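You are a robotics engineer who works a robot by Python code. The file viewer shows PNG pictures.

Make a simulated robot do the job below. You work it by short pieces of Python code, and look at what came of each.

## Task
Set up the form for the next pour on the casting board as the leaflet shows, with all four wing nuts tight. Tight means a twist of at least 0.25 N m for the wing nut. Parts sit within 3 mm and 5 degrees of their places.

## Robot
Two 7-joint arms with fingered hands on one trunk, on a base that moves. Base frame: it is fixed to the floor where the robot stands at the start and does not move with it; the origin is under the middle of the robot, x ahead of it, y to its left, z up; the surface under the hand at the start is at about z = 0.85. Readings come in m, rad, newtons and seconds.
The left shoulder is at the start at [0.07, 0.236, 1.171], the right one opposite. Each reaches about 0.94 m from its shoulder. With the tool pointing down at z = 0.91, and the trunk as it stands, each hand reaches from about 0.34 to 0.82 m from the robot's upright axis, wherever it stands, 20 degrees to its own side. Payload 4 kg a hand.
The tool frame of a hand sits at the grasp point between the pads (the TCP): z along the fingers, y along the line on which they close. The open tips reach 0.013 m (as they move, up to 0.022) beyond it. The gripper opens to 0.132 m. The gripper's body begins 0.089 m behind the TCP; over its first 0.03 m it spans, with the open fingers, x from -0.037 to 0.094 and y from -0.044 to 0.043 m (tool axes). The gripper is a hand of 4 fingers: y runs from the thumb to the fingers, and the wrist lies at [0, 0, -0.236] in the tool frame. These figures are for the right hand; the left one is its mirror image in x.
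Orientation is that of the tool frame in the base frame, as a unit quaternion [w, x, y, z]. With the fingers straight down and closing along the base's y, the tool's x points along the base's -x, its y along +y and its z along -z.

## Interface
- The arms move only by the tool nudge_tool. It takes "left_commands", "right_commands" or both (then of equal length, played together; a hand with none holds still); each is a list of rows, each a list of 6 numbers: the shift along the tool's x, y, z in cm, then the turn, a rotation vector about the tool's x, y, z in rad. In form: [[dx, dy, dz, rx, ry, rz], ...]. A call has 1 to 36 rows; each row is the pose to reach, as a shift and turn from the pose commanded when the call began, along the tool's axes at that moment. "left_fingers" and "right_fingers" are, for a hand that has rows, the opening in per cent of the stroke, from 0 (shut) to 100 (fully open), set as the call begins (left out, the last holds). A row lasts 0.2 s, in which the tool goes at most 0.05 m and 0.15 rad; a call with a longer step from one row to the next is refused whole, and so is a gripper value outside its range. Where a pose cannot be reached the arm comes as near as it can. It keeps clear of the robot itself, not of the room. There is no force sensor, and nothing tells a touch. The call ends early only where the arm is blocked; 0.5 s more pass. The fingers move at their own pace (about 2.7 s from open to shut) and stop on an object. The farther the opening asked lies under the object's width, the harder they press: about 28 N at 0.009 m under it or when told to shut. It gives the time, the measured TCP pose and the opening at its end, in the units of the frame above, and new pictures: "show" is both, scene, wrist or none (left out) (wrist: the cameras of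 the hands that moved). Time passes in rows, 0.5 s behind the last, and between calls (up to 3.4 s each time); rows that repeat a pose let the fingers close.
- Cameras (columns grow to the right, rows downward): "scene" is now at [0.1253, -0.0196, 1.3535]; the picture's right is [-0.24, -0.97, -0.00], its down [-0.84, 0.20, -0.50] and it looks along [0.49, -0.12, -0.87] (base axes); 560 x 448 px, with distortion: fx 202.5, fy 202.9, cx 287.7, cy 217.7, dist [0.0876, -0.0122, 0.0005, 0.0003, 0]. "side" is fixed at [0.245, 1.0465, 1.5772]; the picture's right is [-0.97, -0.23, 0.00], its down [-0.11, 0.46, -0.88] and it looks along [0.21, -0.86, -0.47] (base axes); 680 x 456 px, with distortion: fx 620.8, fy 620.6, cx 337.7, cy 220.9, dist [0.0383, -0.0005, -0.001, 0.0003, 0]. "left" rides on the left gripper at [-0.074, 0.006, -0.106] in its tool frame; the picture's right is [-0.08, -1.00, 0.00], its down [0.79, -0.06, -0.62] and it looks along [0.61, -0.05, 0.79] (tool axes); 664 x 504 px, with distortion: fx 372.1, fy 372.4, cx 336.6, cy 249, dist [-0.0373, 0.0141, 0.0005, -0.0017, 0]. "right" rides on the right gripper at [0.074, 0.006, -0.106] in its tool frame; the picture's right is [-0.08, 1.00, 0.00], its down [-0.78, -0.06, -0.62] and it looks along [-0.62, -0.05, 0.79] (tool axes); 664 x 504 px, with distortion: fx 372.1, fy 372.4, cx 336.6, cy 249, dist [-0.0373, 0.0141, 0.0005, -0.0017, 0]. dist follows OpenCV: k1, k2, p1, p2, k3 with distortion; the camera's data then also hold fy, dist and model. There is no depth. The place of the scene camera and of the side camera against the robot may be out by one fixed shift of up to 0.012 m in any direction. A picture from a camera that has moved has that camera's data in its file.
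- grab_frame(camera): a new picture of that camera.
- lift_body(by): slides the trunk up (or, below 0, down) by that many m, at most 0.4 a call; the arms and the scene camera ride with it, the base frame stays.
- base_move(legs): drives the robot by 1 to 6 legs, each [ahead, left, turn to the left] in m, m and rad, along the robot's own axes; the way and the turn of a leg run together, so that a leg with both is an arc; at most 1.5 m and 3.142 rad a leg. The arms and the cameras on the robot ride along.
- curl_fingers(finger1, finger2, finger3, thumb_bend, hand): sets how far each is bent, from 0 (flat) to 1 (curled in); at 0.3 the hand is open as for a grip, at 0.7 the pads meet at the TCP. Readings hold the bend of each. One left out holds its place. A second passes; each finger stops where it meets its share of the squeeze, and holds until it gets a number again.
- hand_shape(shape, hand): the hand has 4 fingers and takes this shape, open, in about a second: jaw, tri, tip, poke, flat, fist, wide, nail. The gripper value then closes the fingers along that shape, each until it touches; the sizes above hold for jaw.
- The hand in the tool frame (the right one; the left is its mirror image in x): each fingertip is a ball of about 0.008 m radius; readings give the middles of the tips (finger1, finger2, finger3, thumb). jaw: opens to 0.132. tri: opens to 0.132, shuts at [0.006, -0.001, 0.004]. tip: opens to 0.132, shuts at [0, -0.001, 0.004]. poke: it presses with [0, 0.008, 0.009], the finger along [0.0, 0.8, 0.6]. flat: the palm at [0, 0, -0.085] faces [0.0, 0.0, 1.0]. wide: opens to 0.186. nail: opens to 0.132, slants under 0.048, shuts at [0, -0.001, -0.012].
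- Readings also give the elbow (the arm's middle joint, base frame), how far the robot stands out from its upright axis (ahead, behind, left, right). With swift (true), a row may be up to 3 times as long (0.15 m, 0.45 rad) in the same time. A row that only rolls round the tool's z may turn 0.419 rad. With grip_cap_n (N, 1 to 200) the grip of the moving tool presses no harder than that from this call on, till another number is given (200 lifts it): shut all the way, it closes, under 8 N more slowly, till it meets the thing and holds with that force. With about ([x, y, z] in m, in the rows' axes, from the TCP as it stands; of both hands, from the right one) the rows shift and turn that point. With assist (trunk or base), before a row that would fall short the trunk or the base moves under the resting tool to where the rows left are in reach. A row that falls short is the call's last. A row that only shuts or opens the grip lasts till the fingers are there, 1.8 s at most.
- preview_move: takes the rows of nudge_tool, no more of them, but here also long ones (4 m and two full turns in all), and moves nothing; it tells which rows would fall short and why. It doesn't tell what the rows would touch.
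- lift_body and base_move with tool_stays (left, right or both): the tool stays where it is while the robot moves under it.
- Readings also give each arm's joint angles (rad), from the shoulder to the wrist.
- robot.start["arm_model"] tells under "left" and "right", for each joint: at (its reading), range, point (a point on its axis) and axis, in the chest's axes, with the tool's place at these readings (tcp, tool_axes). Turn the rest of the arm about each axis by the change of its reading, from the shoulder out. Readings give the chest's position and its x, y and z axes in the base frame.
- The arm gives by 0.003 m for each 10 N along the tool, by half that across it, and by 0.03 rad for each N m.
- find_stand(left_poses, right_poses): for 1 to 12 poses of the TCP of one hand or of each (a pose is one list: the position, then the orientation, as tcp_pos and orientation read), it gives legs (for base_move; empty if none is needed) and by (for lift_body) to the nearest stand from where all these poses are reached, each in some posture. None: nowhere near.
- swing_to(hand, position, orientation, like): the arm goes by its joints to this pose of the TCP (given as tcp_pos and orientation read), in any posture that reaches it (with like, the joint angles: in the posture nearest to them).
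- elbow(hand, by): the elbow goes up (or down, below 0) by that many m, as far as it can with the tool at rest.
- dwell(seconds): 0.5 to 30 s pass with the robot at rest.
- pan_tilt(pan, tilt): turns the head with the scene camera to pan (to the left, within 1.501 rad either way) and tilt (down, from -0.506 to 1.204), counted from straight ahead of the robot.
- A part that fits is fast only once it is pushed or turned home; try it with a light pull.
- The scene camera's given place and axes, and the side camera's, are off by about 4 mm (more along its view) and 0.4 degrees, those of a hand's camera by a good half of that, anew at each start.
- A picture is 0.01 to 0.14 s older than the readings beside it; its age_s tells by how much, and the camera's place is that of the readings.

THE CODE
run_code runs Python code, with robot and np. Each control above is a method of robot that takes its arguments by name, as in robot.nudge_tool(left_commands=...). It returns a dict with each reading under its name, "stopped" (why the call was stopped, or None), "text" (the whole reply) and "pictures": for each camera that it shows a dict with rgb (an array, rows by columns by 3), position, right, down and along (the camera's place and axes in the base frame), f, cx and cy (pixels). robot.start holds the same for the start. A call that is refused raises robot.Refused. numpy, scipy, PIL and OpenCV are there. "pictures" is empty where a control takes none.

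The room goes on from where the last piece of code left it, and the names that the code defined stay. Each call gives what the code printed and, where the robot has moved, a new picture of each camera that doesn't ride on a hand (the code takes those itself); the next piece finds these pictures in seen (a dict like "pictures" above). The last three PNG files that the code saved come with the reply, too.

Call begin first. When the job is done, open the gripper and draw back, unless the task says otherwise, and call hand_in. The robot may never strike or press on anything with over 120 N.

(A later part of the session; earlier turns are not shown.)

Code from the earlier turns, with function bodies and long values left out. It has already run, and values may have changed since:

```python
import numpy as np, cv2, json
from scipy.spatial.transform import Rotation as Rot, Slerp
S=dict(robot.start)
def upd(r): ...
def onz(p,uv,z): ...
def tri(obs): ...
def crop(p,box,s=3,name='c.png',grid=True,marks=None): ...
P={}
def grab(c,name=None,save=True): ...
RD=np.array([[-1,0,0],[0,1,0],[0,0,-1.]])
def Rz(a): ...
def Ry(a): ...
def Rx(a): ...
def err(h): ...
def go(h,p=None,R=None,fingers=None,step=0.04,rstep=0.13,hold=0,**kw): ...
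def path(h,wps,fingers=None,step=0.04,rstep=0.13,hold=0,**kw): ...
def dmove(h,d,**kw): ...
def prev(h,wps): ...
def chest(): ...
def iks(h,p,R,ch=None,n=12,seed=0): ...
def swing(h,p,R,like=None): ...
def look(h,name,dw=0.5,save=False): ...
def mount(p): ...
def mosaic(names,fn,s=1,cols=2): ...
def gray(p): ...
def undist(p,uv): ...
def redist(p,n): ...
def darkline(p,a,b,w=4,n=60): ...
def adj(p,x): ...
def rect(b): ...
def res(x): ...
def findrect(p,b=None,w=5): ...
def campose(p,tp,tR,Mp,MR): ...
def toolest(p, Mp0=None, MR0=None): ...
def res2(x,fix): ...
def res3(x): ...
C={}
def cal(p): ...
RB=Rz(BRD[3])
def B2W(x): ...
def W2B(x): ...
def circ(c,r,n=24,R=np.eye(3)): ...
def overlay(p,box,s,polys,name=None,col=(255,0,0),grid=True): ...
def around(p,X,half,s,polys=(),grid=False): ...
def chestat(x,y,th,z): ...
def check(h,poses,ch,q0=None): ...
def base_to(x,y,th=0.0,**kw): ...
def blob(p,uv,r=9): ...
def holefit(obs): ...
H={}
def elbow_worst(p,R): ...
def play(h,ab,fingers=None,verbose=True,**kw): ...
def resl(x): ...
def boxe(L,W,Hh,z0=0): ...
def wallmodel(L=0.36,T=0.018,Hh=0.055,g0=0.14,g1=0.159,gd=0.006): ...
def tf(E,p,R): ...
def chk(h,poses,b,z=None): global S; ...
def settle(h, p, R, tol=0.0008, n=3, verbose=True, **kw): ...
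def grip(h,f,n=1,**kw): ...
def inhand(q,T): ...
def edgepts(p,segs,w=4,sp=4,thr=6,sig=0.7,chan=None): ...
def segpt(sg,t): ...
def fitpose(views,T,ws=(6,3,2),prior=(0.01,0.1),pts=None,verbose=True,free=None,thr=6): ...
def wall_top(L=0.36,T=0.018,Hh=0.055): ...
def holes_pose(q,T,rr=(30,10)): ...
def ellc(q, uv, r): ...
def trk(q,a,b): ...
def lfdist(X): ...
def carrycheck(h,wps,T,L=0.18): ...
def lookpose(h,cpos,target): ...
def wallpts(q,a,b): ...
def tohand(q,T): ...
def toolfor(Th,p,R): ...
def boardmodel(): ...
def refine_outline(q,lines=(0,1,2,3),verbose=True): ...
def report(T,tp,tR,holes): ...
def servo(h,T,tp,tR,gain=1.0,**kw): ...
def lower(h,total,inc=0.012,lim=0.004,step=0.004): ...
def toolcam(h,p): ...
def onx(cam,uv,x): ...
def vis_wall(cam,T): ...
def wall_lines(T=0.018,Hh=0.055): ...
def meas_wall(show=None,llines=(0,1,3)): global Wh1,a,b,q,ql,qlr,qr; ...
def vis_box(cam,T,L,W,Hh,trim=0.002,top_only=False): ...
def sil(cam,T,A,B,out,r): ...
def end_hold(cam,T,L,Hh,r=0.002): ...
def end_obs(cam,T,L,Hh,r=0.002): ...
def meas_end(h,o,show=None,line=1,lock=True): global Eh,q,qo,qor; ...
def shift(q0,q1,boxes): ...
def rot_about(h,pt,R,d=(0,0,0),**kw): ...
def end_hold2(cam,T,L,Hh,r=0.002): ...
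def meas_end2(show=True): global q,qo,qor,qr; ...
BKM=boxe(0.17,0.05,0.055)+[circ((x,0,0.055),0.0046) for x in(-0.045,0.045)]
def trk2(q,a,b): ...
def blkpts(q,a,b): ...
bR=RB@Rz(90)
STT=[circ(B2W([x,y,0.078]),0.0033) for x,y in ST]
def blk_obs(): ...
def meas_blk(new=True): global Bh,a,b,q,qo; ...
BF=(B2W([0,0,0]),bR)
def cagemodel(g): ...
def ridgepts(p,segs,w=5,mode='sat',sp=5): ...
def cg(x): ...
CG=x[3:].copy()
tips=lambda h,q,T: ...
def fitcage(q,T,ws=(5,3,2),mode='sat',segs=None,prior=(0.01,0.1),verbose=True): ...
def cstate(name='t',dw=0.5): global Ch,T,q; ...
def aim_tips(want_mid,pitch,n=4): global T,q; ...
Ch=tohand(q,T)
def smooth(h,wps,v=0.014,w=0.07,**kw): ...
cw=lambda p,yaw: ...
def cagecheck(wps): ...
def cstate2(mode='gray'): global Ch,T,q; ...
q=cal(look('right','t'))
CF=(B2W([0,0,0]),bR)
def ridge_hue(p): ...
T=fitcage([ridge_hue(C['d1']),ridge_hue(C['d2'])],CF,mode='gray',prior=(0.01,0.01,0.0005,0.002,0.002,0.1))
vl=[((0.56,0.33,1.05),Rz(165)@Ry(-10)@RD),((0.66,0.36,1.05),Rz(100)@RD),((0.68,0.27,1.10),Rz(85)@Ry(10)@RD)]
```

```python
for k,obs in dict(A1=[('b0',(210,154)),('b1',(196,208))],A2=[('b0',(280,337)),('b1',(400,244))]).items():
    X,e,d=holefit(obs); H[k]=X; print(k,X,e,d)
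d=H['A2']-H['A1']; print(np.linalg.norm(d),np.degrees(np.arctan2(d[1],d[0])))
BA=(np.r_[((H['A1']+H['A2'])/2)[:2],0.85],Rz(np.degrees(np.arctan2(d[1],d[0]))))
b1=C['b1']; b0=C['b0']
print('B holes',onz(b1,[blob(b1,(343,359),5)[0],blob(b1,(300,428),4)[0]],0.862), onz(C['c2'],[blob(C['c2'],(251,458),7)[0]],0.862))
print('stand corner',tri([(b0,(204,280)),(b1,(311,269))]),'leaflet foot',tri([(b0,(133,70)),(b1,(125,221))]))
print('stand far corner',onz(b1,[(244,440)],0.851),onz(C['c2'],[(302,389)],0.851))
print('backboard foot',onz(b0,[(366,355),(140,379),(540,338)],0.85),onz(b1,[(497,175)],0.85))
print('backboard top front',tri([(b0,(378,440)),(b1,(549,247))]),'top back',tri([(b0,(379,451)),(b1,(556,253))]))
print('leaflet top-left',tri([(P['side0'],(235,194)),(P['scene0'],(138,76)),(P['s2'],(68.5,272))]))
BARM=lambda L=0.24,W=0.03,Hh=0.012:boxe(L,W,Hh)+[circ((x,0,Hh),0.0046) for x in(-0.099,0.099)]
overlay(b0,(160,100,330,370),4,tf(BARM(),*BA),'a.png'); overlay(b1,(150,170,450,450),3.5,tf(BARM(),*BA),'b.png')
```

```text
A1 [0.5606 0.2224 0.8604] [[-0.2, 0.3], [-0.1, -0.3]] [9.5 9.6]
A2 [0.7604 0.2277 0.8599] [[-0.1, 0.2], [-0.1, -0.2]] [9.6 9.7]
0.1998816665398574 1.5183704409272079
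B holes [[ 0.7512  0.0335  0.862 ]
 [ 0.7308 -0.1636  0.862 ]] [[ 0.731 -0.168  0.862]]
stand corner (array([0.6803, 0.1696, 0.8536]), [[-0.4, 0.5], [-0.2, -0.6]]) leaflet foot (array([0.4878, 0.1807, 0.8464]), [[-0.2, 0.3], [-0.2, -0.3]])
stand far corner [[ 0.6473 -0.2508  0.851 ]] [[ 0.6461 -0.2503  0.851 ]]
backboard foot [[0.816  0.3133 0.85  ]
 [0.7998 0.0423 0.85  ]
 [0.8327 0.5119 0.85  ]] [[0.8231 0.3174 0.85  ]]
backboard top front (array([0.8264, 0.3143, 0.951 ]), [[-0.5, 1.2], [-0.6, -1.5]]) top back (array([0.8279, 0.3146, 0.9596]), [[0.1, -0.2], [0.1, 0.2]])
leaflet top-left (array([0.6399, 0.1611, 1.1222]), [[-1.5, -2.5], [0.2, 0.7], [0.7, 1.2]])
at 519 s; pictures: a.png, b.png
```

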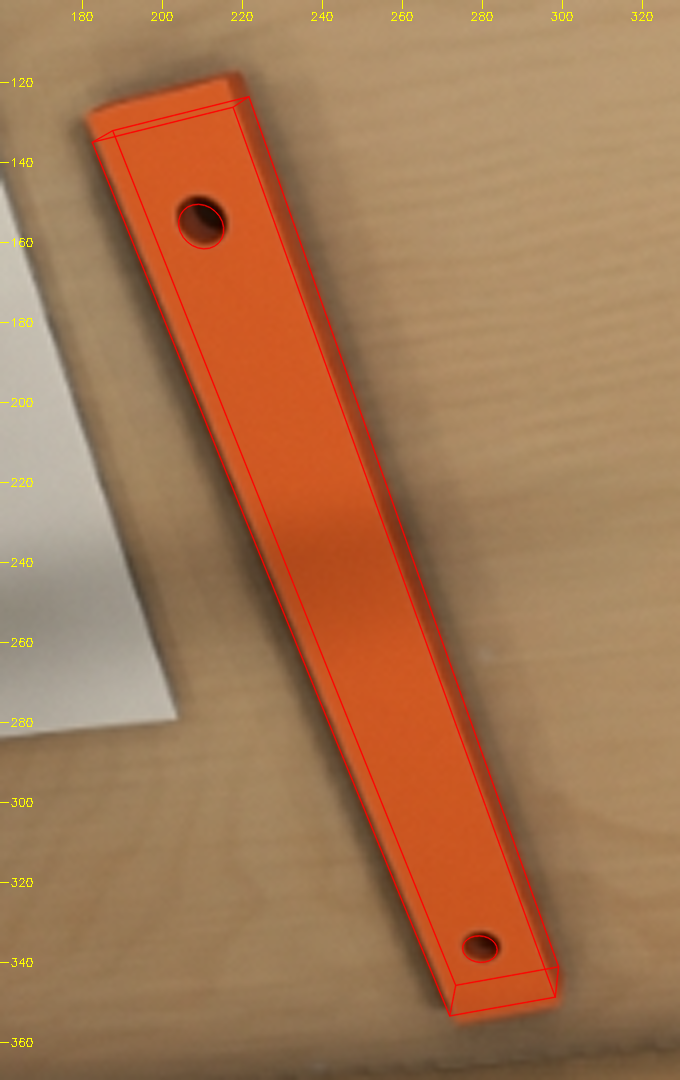

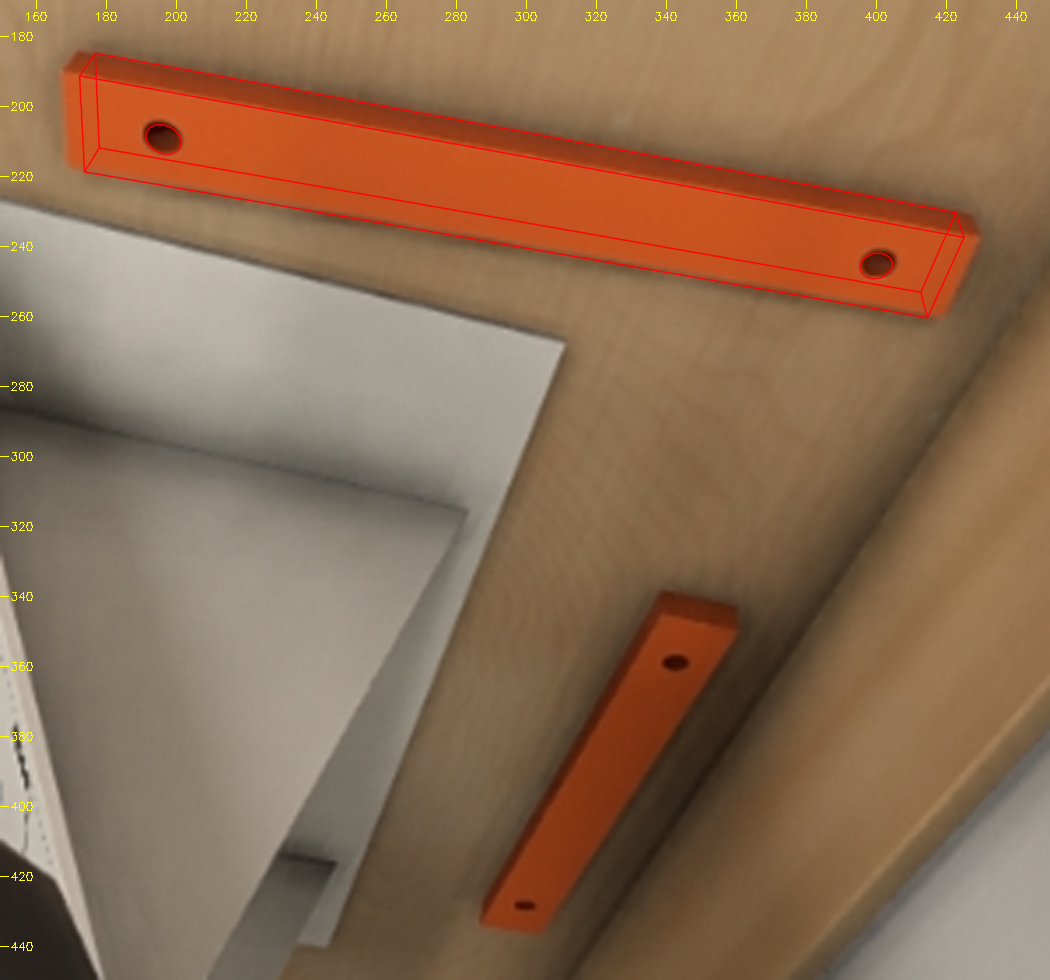

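```python
BL,BW,BT=0.246,0.03,0.012
BARE=BARM(BL,BW,BT)
upd(robot.hand_shape(shape='jaw',hand='left'))
gR=BA[1]@Rx(-3)@Rz(180)@RD; gp=BA[0]+[0,0,0.0137]+gR@[0,0.001,0]; print(gR@[0,0,-0.236])
wps=[((0.66,0.31,0.97),gR),(gp+[0,0.03,0.045],gR),(gp+[0,0,0.022],gR)]
prev('left',wps+[(gp,gR)])
path('left',wps[:2],fingers=33,step=0.025); print(S['left_elbow'],S['left_joint angles'])
path('left',wps[2:],step=0.01)
q=settle('left',gp+[0,0,0.022],gR,tol=0.0012,n=2); C['b2']=q
print(tips('left',q,BA))
overlay(q,(0,0,664,504),1.8,tf(BARE,*BA),'a.png')
crop(grab('side',save=False),(100,100,400,400),3.5,'b.png')
```

```text
[-0.0003  0.0123  0.2357]
every row is in reach
left fingertips at the last pose, as now bent (base frame): [[0.638, 0.149, 0.864], [0.661, 0.149, 0.863], [0.684, 0.15, 0.863], [0.658, 0.301, 0.857]]
left at [0.6602, 0.2515, 0.9108] err [-0.3 -2.5  2. ] [ 0.25  0.04 -0.14] w 0.0433 t 523.6
[0.4202, 0.3705, 1.3385] [1.346, 0.325, -1.871, 0.869, -1.119, 0.108, 0.621]
left at [0.6593, 0.2249, 0.887] err [-1.2  0.9  1.2] [ 0.25 -0.08 -0.14] w 0.0433 t 525.5
 settle [ 0.5 -0.6 -0.6] [-0.12 -0.09  0.27]
 settle [-0.4  1.6 -0.5] [ 0.33 -0.11 -0.25]
 settle [ 0.4  0.9 -0.4] [-0.27  0.35  0.24]
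[[-23.5, -31.8, 32.8], [-0.1, -32.2, 32.7], [22.4, -33.0, 33.1], [-0.2, 28.6, 30.4]]
at 528 s; pictures: scene, side, a.png, b.png
```

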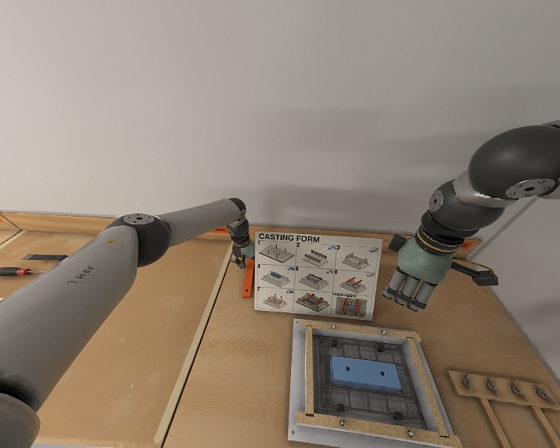

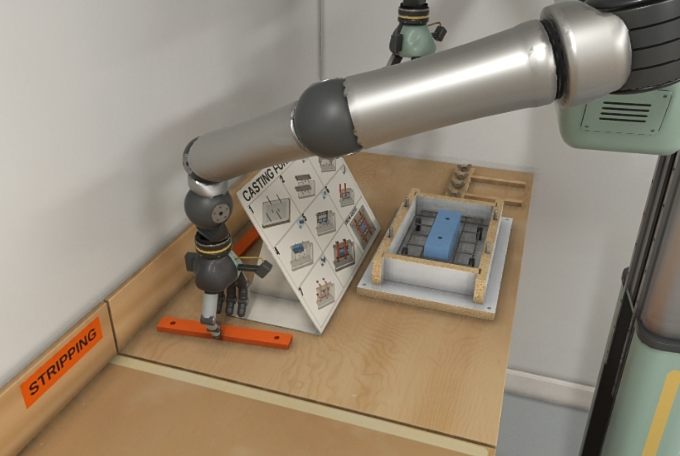

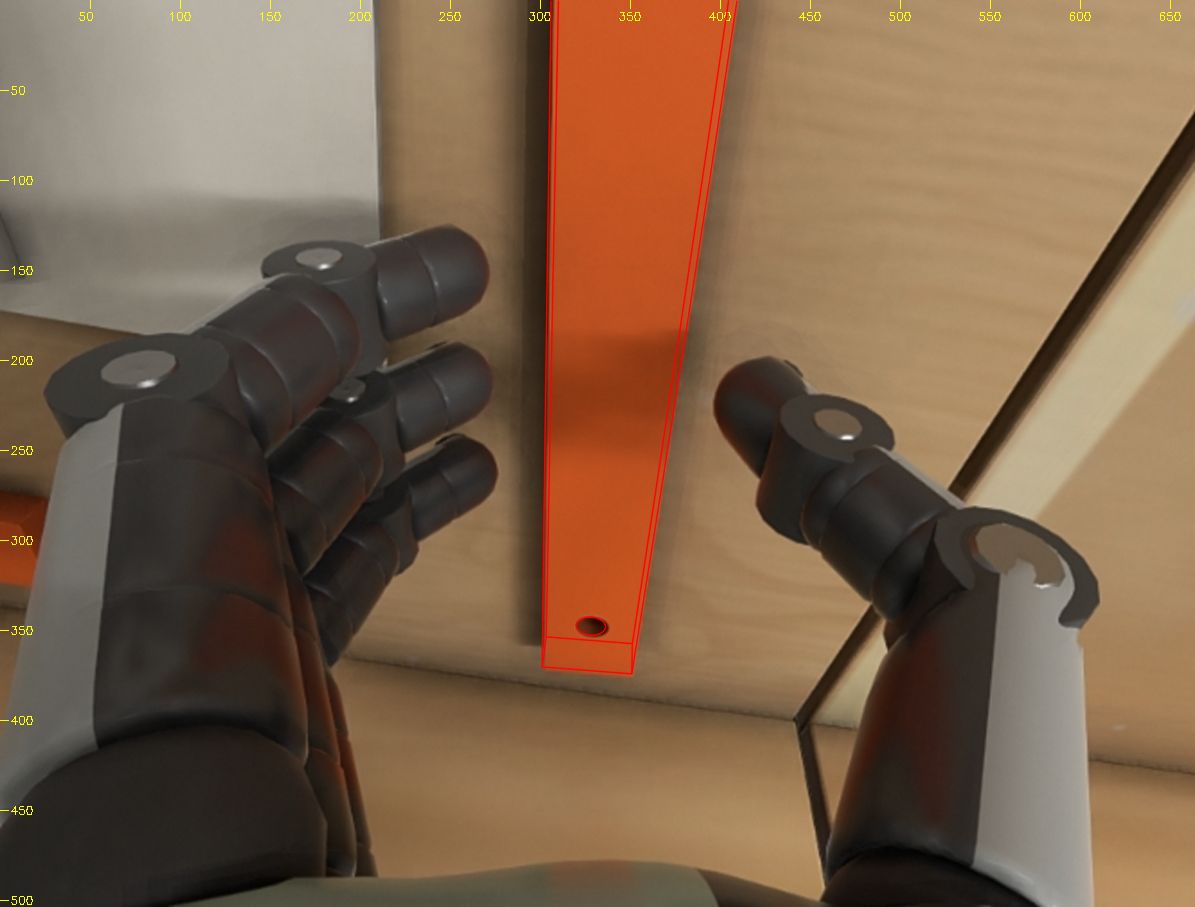

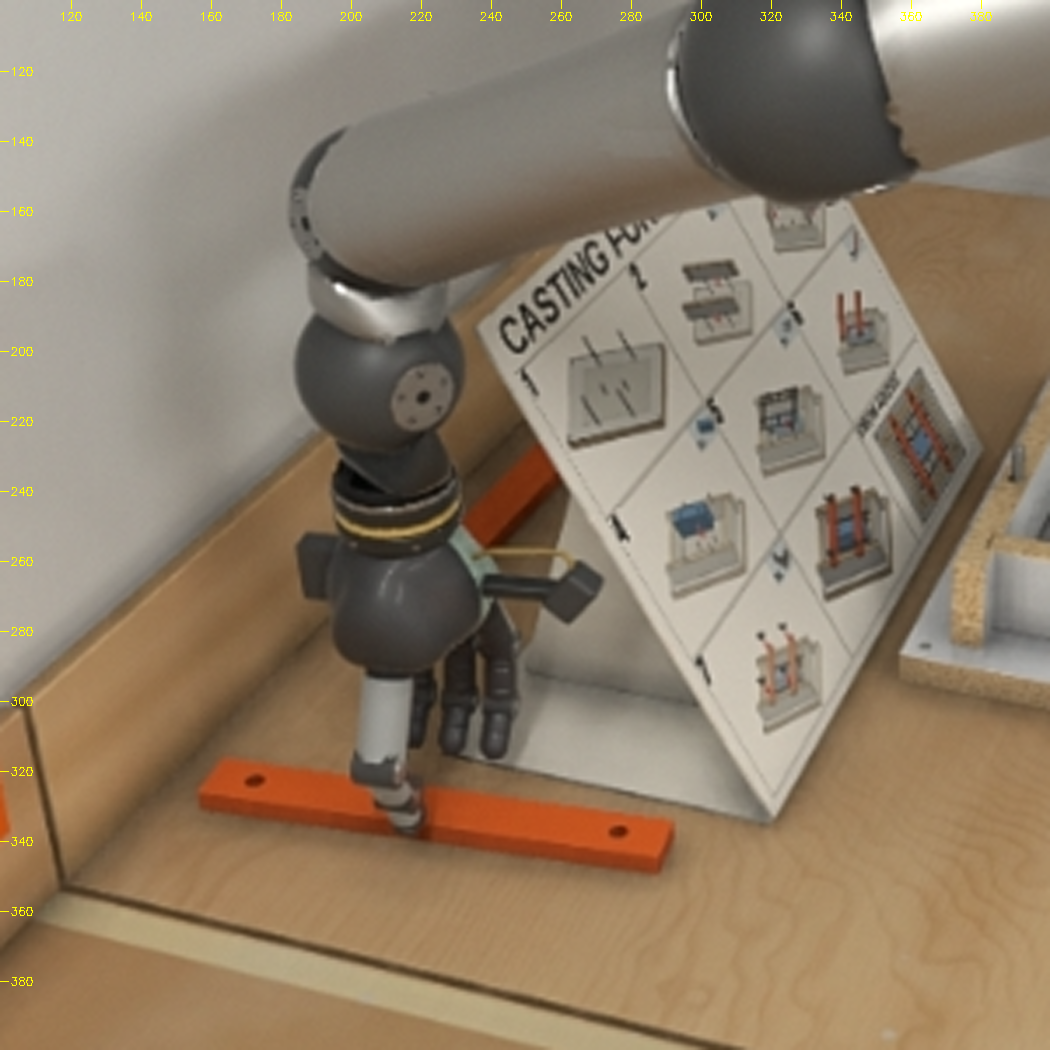

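```python
rot_about('left',q['tp'],Rx(1.3),[0,0.0015,-0.012],step=0.006)
def touch_down(h,maxd,inc=0.002,lim=0.0016,base=None):
    es=[err(h)[0][2]] if base is None else [base]; d=0
    while d<maxd:
        dmove(h,[0,0,-inc],verbose=False); d+=inc; e=err(h)[0][2]
        print('  z',S[h+'_tcp_pos'][2],'e',e)
        if e-np.median(es)>lim*1000: return True
        es.append(e)
    return False
dmove('left',[0,0,-0.004],verbose=False)
touch_down('left',0.012)
q=cal(look('left','t')); print(tips('left',q,BA))
```

```text
z 0.8653 e -1.6
  z 0.8645 e -0.4
  z 0.8643 e 1.4
[[-23.2, -29.4, 10.2], [0.2, -29.8, 10.0], [22.7, -30.6, 10.3], [0.1, 30.6, 10.9]]
at 532 s; pictures: scene, side
```

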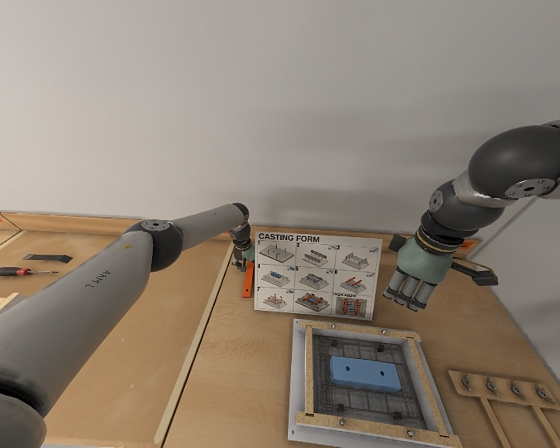

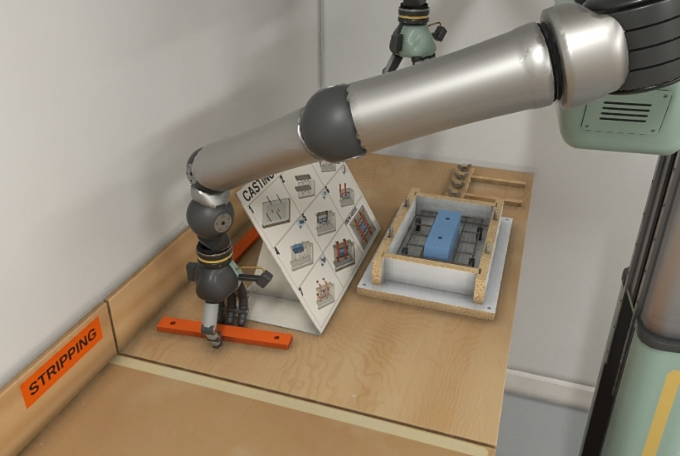

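```python
dmove('left',[0,0,0.0015],verbose=False)
grip('left',15,n=1,grip_cap_n=14)
q=C['b3']=cal(look('left','b3')); print(tips('left',q,BA),err('left'))
def bar_hold(cam,T):
    c=T[1].T@(cam['position']-T[0]); s=-np.sign(c[0]); r=0.001; b=BW/2-r; z=BT-r; a=BL/2-r
    return [sil(cam,T,[-s*0.07,y*b,z],[s*(a-0.003),y*b,z],[0,y,0],r) for y in(-1,1)]+[sil(cam,T,[s*a,-b+0.002,z],[s*a,b-0.002,z],[s,0,1],r),circ((s*0.099,0,BT),0.00475)]
T=fitpose([(q,bar_hold(q,BA))],BA,prior=(0.005,0.005,0.0005,0.002,0.002,0.05)); Ah=tohand(q,T)
def bstate(h):
    global q,T,Ah
    q=cal(look(h,'t')); T0=inhand(q,Ah); T=fitpose([(q,bar_hold(q,T0))],T0,prior=(0.0005,0.003,0.003,0.01,0.1,0.05),ws=(8,3,2),verbose=False); Ah=tohand(q,T)
    print('bar',(T[0]*1000).round(1),Rot.from_matrix(T[1]).as_euler('xyz',degrees=True).round(1),tips(h,q,T),S[h+'_gripper_width'],err(h)[0])
for i in range(4):
    dmove('left',[0,0,0.003],verbose=False); bstate('left')
overlay(q,(100,0,564,504),1.8,tf(bar_hold(q,T),*T),'a.png')
```

```text
grip None 0.0296 [0.62, 0.62, 0.62, 0.61] [[-22.3, 21.4, 5.1], [1.1, 20.5, 5.1], [23.0, 21.2, 4.6], [0.1, -21.6, 2.6]] (array([ 0. , -0.5, -0.2]), array([ 0.04,  0.11, -0.16]))
[[-23.3, -21.5, 11.2], [1.6, -19.7, 10.5], [23.5, -20.4, 11.1], [0.7, 22.5, 11.9]] (array([ 0.1, -0.5, -0.2]), array([ 0.04, -0.01, -0.15]))
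fit n 193 med 0.07 d [1.4 1.5 0.3] [-0.01 -0.1   0.24] sd [0.54 0.02 0.1 ] [0.11 0.1  0.02]
bar [661.5 226.3 853.3] [-0.3 -0.3  1.7] [[-24.5, -22.9, 11.0], [0.4, -21.2, 10.2], [22.3, -22.0, 10.7], [-0.3, 20.9, 11.8]] 0.0295 [1.3 0.3 1.3]
bar [661.  226.4 856.1] [-0.6 -0.2  1.7] [[-24.3, -23.0, 10.8], [0.6, -21.2, 10.1], [22.5, -22.1, 10.5], [-0.1, 20.9, 11.8]] 0.0295 [-0.6  0.2  0.1]
bar [660.  226.4 858.4] [-1.1 -0.2  1.7] [[-24.1, -23.0, 10.6], [0.8, -21.2, 9.8], [22.7, -22.1, 10.3], [0.0, 20.9, 12.0]] 0.0295 [-1.   0.6 -0.1]
bar [659.2 227.  861.6] [-1.4 -0.3  1.7] [[-22.3, -21.8, 9.8], [0.7, -21.5, 10.0], [22.6, -22.3, 10.4], [-0.3, 21.6, 11.8]] 0.0286 [-2.1 -0.   0.3]
at 538 s; pictures: scene, side, a.png
```

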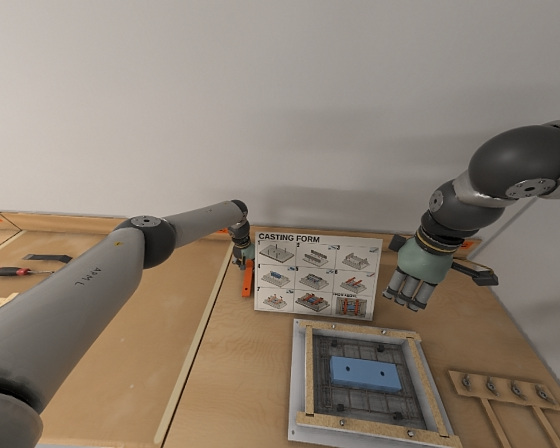

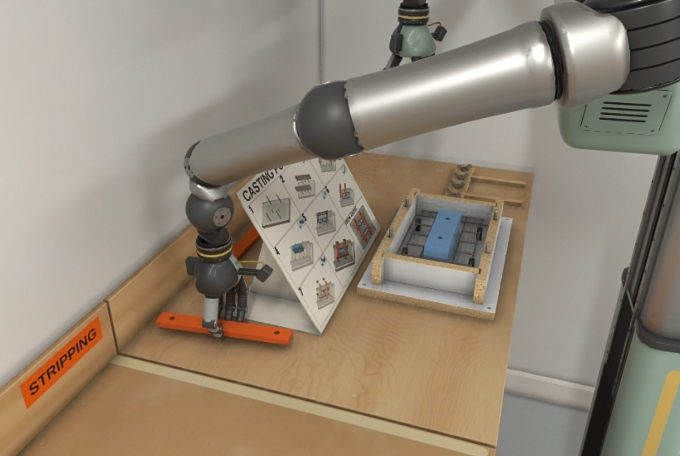

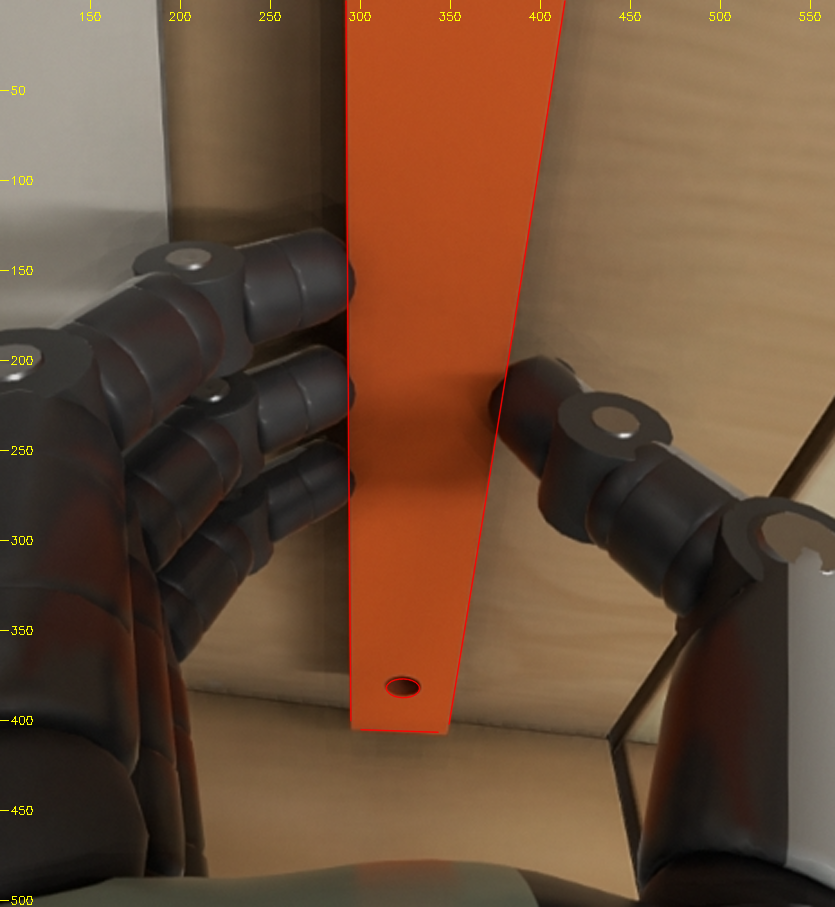

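```python
bw=lambda p,yaw:toolfor(Ah,np.array(p,float),Rz(yaw))
smooth('left',[bw((0.645,0.255,0.875),1.5),bw((0.44,0.25,0.88),0)],v=0.014); bstate('left')
ap=B2W([0,0.075,0.078+0.015]); aR=RB.copy()
w=[bw((0.38,0.22,0.975),-5),bw((0.32,0.05,0.975),-5),toolfor(Ah,ap+[0,0,0.015],aR),toolfor(Ah,ap-[0,0,0.04],aR)]
prev('left',w); chk('left',w,S['robot x, y, heading'])
rp,rR=lookpose('right',np.array([0.285,-0.27,1.10]),B2W([0,0.075,0.07])); print(rp)
chk('right',[(rp,rR)],S['robot x, y, heading']); prev('right',[(rp,rR)])
```

```text
left at [0.4376, 0.25, 0.8934] err [-2.2  0.9 -1.6] [-0.07  0.23 -0.11] w 0.0286 t 542.9
bar [438.4 250.4 878.6] [-0.3 -0.1 -0.2] [[-22.3, -21.9, 10.4], [0.7, -21.5, 10.5], [22.6, -22.3, 10.8], [-0.4, 21.5, 12.4]] 0.0286 [-2.1  0.7 -1.4]
every row is in reach
left fingertips at the last pose, as now bent (base frame): [[0.282, -0.091, 0.931], [0.305, -0.093, 0.931], [0.328, -0.095, 0.931], [0.309, -0.05, 0.933]]
[0.0187, 0.0541, -0.006] [(0.25, 2.2, 1.4), (0.28, 2.1, 1.9), (0.13, 1.8, 1.9), (0.15, 1.7, 1.8)] None
[ 0.2964 -0.1753  1.0154]
[0.0187, 0.0541, -0.006] [(0.01, 2.5, -0.4)] [-0.5]
right hand would fall short: row 1 (row 1: joint 4, 5 at its end (1 is at the shoulder); short by 0.103 m and 0.262 rad; another posture of the arm reaches the last pose; with assist the robot looks for a place from which the rows are in reach)
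right fingertips at the last pose, as now bent (base frame): [[0.27, -0.196, 1.005], [0.269, -0.173, 1.01], [0.27, -0.151, 1.015], [0.327, -0.176, 1.012]]
at 543 s; pictures: scene, side
```

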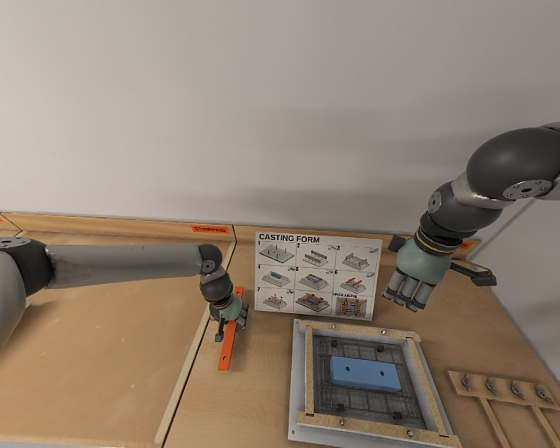

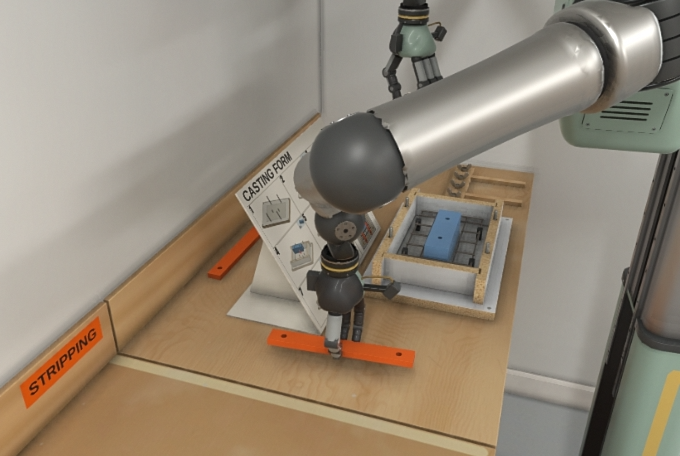

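```python
base_to(-0.085,-0.075,tool_stays='left'); bstate('left')
w=[bw((0.39,0.23,0.885),-5),bw((0.36,0.20,0.972),-5),bw((0.32,0.05,0.972),-5),toolfor(Ah,ap+[0,0,0.008],aR)]
smooth('left',w,v=0.014); bstate('left')
upd(robot.hand_shape(shape='wide',hand='right'))
rp,rR=lookpose('right',np.array([0.285,-0.27,1.12]),B2W([0,0.075,0.07]))
path('right',[((0.30,-0.27,1.10),rR),(rp,rR)],step=0.03)
qo=cal(look('right','o',dw=1)); q=cal(look('left','t')); T=inhand(q,Ah)
overlay(qo,(100,120,580,380),2.8,tf(BARE,*T)+STT,'a.png')
```

```text
base None [-0.082, -0.0743, 0.003] [0.3009, -0.3154, 1.1881] [0.439, 0.251, 0.8944]
bar [438.9 251.5 878.9] [-0.4 -0.1  0. ] [[-22.3, -21.9, 10.3], [0.7, -21.5, 10.4], [22.6, -22.3, 10.8], [-0.4, 21.5, 12.4]] 0.0286 [0.  0.1 0. ]
left at [0.3092, -0.0736, 0.9857] err [ 0.7 -0.8  1.1] [-0.14  0.05  0.18] w 0.0286 t 555.4
bar [310.1 -73.5 970.1] [-0.2  0.2 -4.9] [[-22.3, -21.8, 9.6], [0.7, -21.4, 9.7], [22.6, -22.2, 10.2], [-0.5, 21.6, 11.8]] 0.0286 [ 0.8 -0.6  1.1]
right at [0.2954, -0.1779, 1.0331] err [-0.8  2.4  3.1] [ 0.02 -0.06  0.17] w 0.1851 t 559.0
at 560 s; pictures: scene, side, a.png
```

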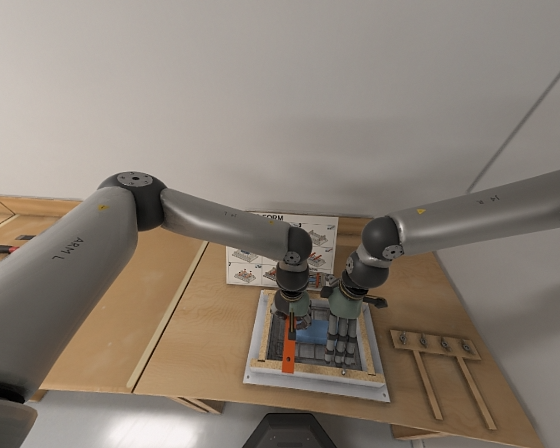

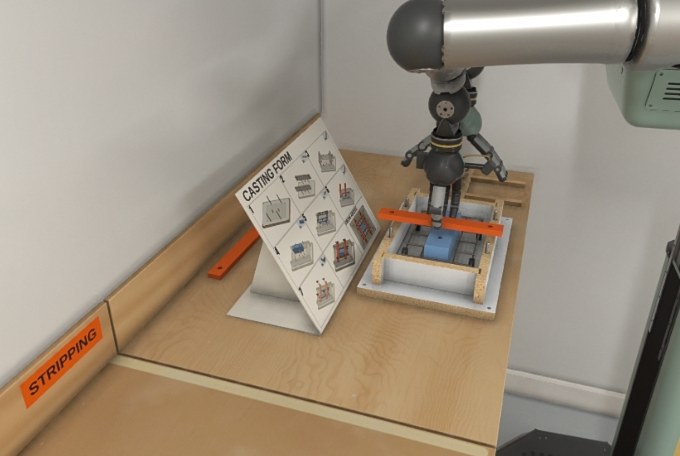

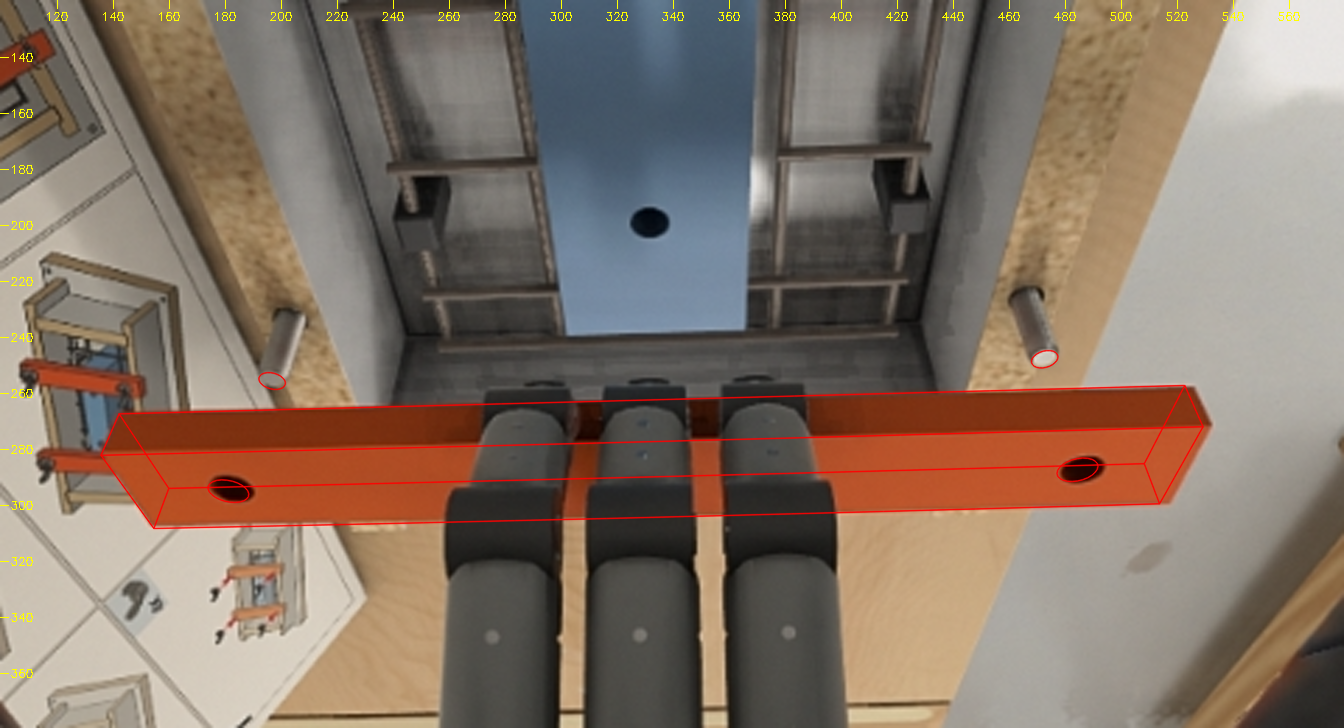

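```python
HA=[(-0.099,0,0),(0.099,0,0)]
def meas_bar(h,o,new=True,show=True):
    global q,qo,Ah
    if new: qo=cal(look(o,'o',dw=0.7)); q=cal(look(h,'t'))
    T=inhand(q,Ah); c=T[1].T@(qo['position']-T[0]); s=np.sign(c[1])
    so=[circ((x,0,BT),0.0049) for x in(-0.099,0.099)]+[np.array([[x*0.05,s*BW/2,0],[x*0.12,s*BW/2,0]]) for x in(-1,1)]+[np.array([[x*0.05,-s*BW/2,BT],[x*0.12,-s*BW/2,BT]]) for x in(-1,1)]
    T=fitpose([(qo,so),(q,bar_hold(q,T)[:2])],T,ws=(3,2),prior=(0.003,0.003,0.003,0.01,0.02,0.02))
    if show: overlay(qo,(100,120,580,380),2.8,tf(so,*T)+STT,'a.png')
    print(' ',err(h)); return T
def align(h,meas,tg,R,holes,tol=0.0007,n=4):
    for i in range(n):
        T=meas(); report(T,tg,R,holes)
        e=max(np.linalg.norm((T[0]+T[1]@x-tg-R@np.array(x))[:2]) for x in holes)
        if e<tol or i==n-1: break
        servo(h,T,tg,R,gain=0.7)
    return T,e
T=meas_bar('left','right',False); report(T,ap,aR,HA); Ah=tohand(q,T)
tg=B2W([0,0.075,0.082]); servo('left',T,tg,aR)
T,e=align('left',lambda:meas_bar('left','right'),tg,aR,HA)
```

```text
fit n 293 med 0.11 d [-1.  -0.1 -0.1] [-0.61  0.2   0.01] sd [0.21 0.04 0.04] [0.23 0.03 0.02]
  (array([ 1.2,  0.1, -0.7]), array([-0.14,  0.05,  0.07]))
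 centre err (board axes) mm [ 0.61 -1.04  8.09] rot [-0.83  0.37  0.11]  holes [[0.61, -1.23, 8.74], [0.61, -0.85, 7.45]]
fit n 288 med 0.17 d [ 0.1  0.1 -0.6] [0.3  0.01 0.  ] sd [0.19 0.05 0.05] [0.28 0.04 0.02]
  (array([ 0.8, -0. ,  0.2]), array([-0.04, -0.01,  0.3 ]))
 centre err (board axes) mm [-0.48  0.52 -0.15] rot [0.44 0.05 0.09]  holes [[-0.48, 0.36, -0.07], [-0.48, 0.68, -0.24]]
fit n 285 med 0.2 d [ 0.6 -0.   0.6] [0.68 0.06 0.03] sd [0.17 0.05 0.05] [0.31 0.04 0.02]
  (array([ 0.7, -0. , -0.5]), array([ 0.27, -0.  ,  0.36]))
 centre err (board axes) mm [-0.1  -0.24  1.04] rot [0.76 0.07 0.14]  holes [[-0.1, -0.49, 1.16], [-0.1, 0.0, 0.93]]
at 564 s; pictures: scene, side, a.png
```

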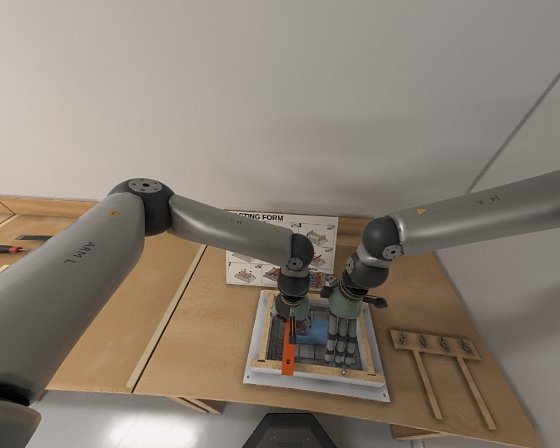

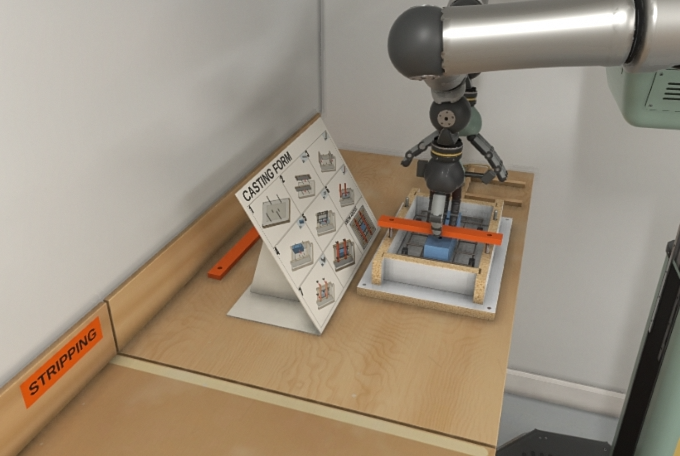

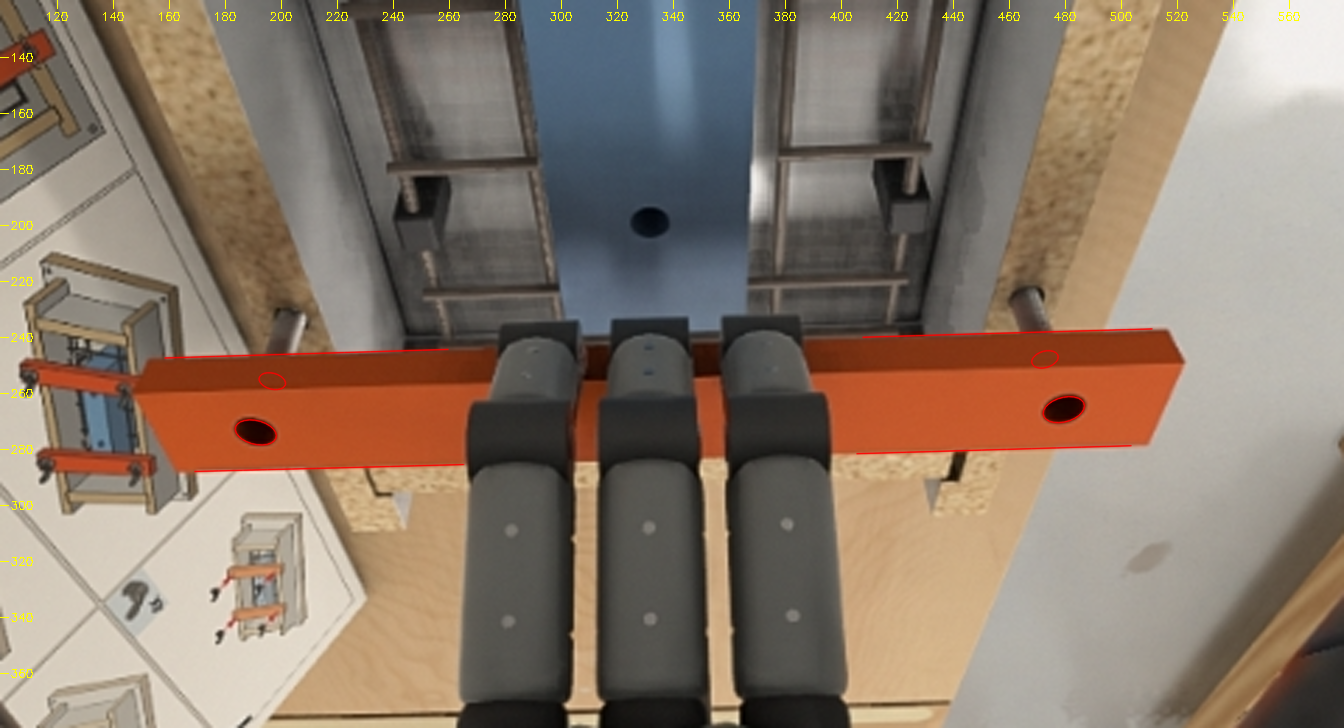

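```python
AF=B2W([0,0.075,0.054]); ok=True
for i in range(4):
    dmove('left',[0,0,-0.003],verbose=False); T=meas_bar('left','right'); report(T,AF,aR,HA)
    if err('left')[0][2]>2 or abs(Rot.from_matrix(aR.T@T[1]).as_rotvec()[1])>0.02: ok=False; break
if ok:
    zb=W2B(T[0])[2]-0.054; lower('left',zb-0.001,inc=0.005,lim=0.002); touch_down('left',0.004,inc=0.0015)
    qo=cal(look('right','o')); overlay(qo,(100,120,580,380),2.8,tf(BARE,AF,aR)+STT,'a.png')
```

```text
fit n 286 med 0.2 d [ 0.   0.2 -0.3] [1.54 0.09 0.02] sd [0.2  0.07 0.06] [0.43 0.04 0.02]
  (array([ 1.3, -0.3,  1.4]), array([ 0.27, -0.  ,  0.36]))
 centre err (board axes) mm [-0.04  0.17 26.41] rot [1.63 0.1  0.13]  holes [[-0.04, -0.05, 26.58], [-0.04, 0.4, 26.25]]
fit n 287 med 0.12 d [ 0.9  0.2 -0.3] [0.84 0.02 0.01] sd [0.2  0.05 0.05] [0.31 0.04 0.02]
  (array([-0.1,  0.5,  0.7]), array([ 0.27, -0.  ,  0.36]))
 centre err (board axes) mm [-0.37  0.92 22.88] rot [1.   0.03 0.08]  holes [[-0.37, 0.78, 22.93], [-0.37, 1.07, 22.82]]
fit n 286 med 0.13 d [ 0.5  0.1 -0.1] [-0.18  0.04  0.02] sd [0.19 0.05 0.06] [0.29 0.04 0.02]
  (array([ 0.6, -0.7,  0. ]), array([0.27, 0.  , 0.24]))
 centre err (board axes) mm [-0.12  0.1  19.45] rot [-0.05  0.03  0.09]  holes [[-0.12, -0.06, 19.5], [-0.12, 0.25, 19.39]]
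fit n 286 med 0.15 d [ 1.  0. -0.] [-0.27  0.07  0.03] sd [0.18 0.05 0.06] [0.3  0.04 0.02]
  (array([-1. , -0.8,  0.3]), array([0.27, 0.  , 0.24]))
 centre err (board axes) mm [-0.83 -0.68 16.48] rot [-0.1   0.07  0.11]  holes [[-0.83, -0.87, 16.61], [-0.83, -0.49, 16.36]]
  down 5.0 z 0.9488 (array([-0.3,  1.2,  0.2]), array([0.27, 0.  , 0.24]))
  down 10.0 z 0.9432 (array([-0.8, -0.6, -0.4]), array([0.27, 0.  , 0.24]))
  down 15.0 z 0.9386 (array([-0.5,  0.8,  0. ]), array([0.27, 0.  , 0.24]))
  down 15.5 z 0.9386 (array([-0.5,  0.8,  0.5]), array([0.27, 0.  , 0.24]))
  z 0.9382 e 1.6
  z 0.9374 e 2.3
  z 0.9371 e 3.5
at 576 s; pictures: scene, side, a.png
```

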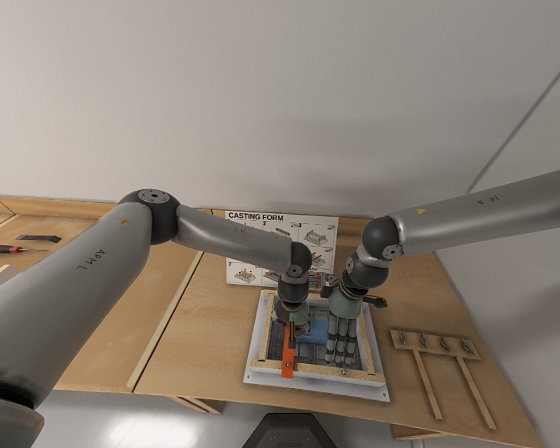

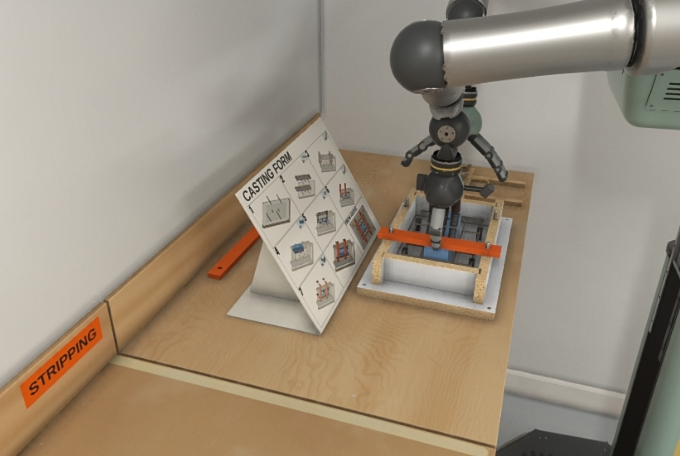

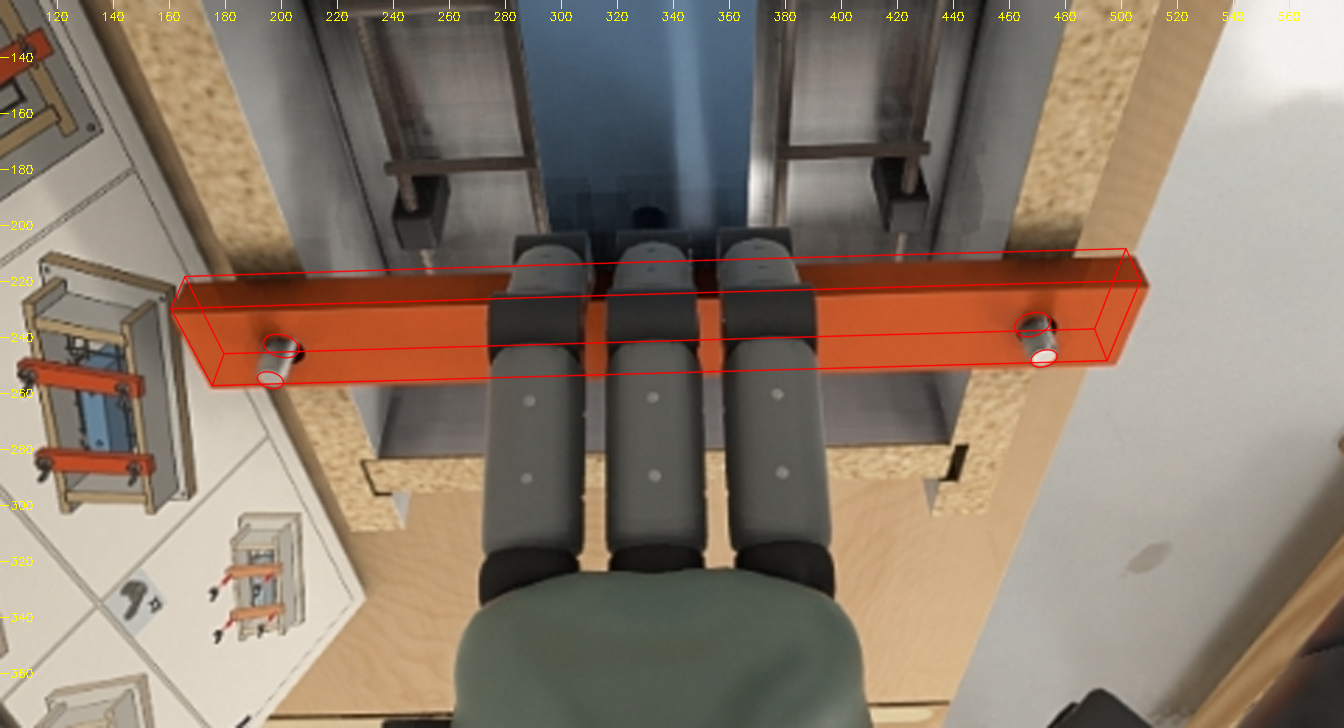

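```python
dmove('left',[0,0,0.003],verbose=False)
grip('left',31,n=1); dmove('left',[0,0,0.08],step=0.015)
qo=cal(look('right','o')); overlay(qo,(100,120,580,380),2.5,tf(BARE,AF,aR)+STT,'a.png')
go('left',(0.32,0.15,1.08),Rz(175)@RD)
upd(robot.hand_shape(shape='poke',hand='left')); print(S['left_fingertips'],S['left_bend'])
go('left',(0.32,0.05,1.02),Rz(90)@RD)
qo=cal(look('right','o')); ql=cal(look('left','t')); mosaic([np.rot90(qo['rgb'],2),ql['rgb']],'b.png')
```

```text
grip None 0.0441 [0.56, 0.56, 0.56, 0.57] [[-23.1, 30.7, 4.9], [-0.4, 31.3, 4.9], [23.1, 30.7, 5.1], [0.2, -30.1, 3.2]] (array([-1.1,  1.7,  1.3]), array([0.27, 0.  , 0.24]))
left at [0.3062, -0.0721, 1.0151] err [-2.   0.2 -1.5] [0.27 0.   0.24] w 0.0411 t 579.9
left at [0.3201, 0.1489, 1.0763] err [ 0.1 -1.1 -3.7] [ 0.22 -0.24 -0.16] w 0.0411 t 582.2
[[-0.0233, 0.0083, -0.0292], [-0.0003, 0.0108, -0.031], [0.0229, 0.0086, -0.0301], [-0.0004, 0.0035, 0.0043]] [0.8, 0.8, 0.81, 0.34]
left at [0.3189, 0.0512, 1.0206] err [-1.1  1.2  0.6] [-0.08 -0.24 -0.  ] w 0.0001 t 586.9
at 588 s; pictures: scene, side, a.png, b.png
```

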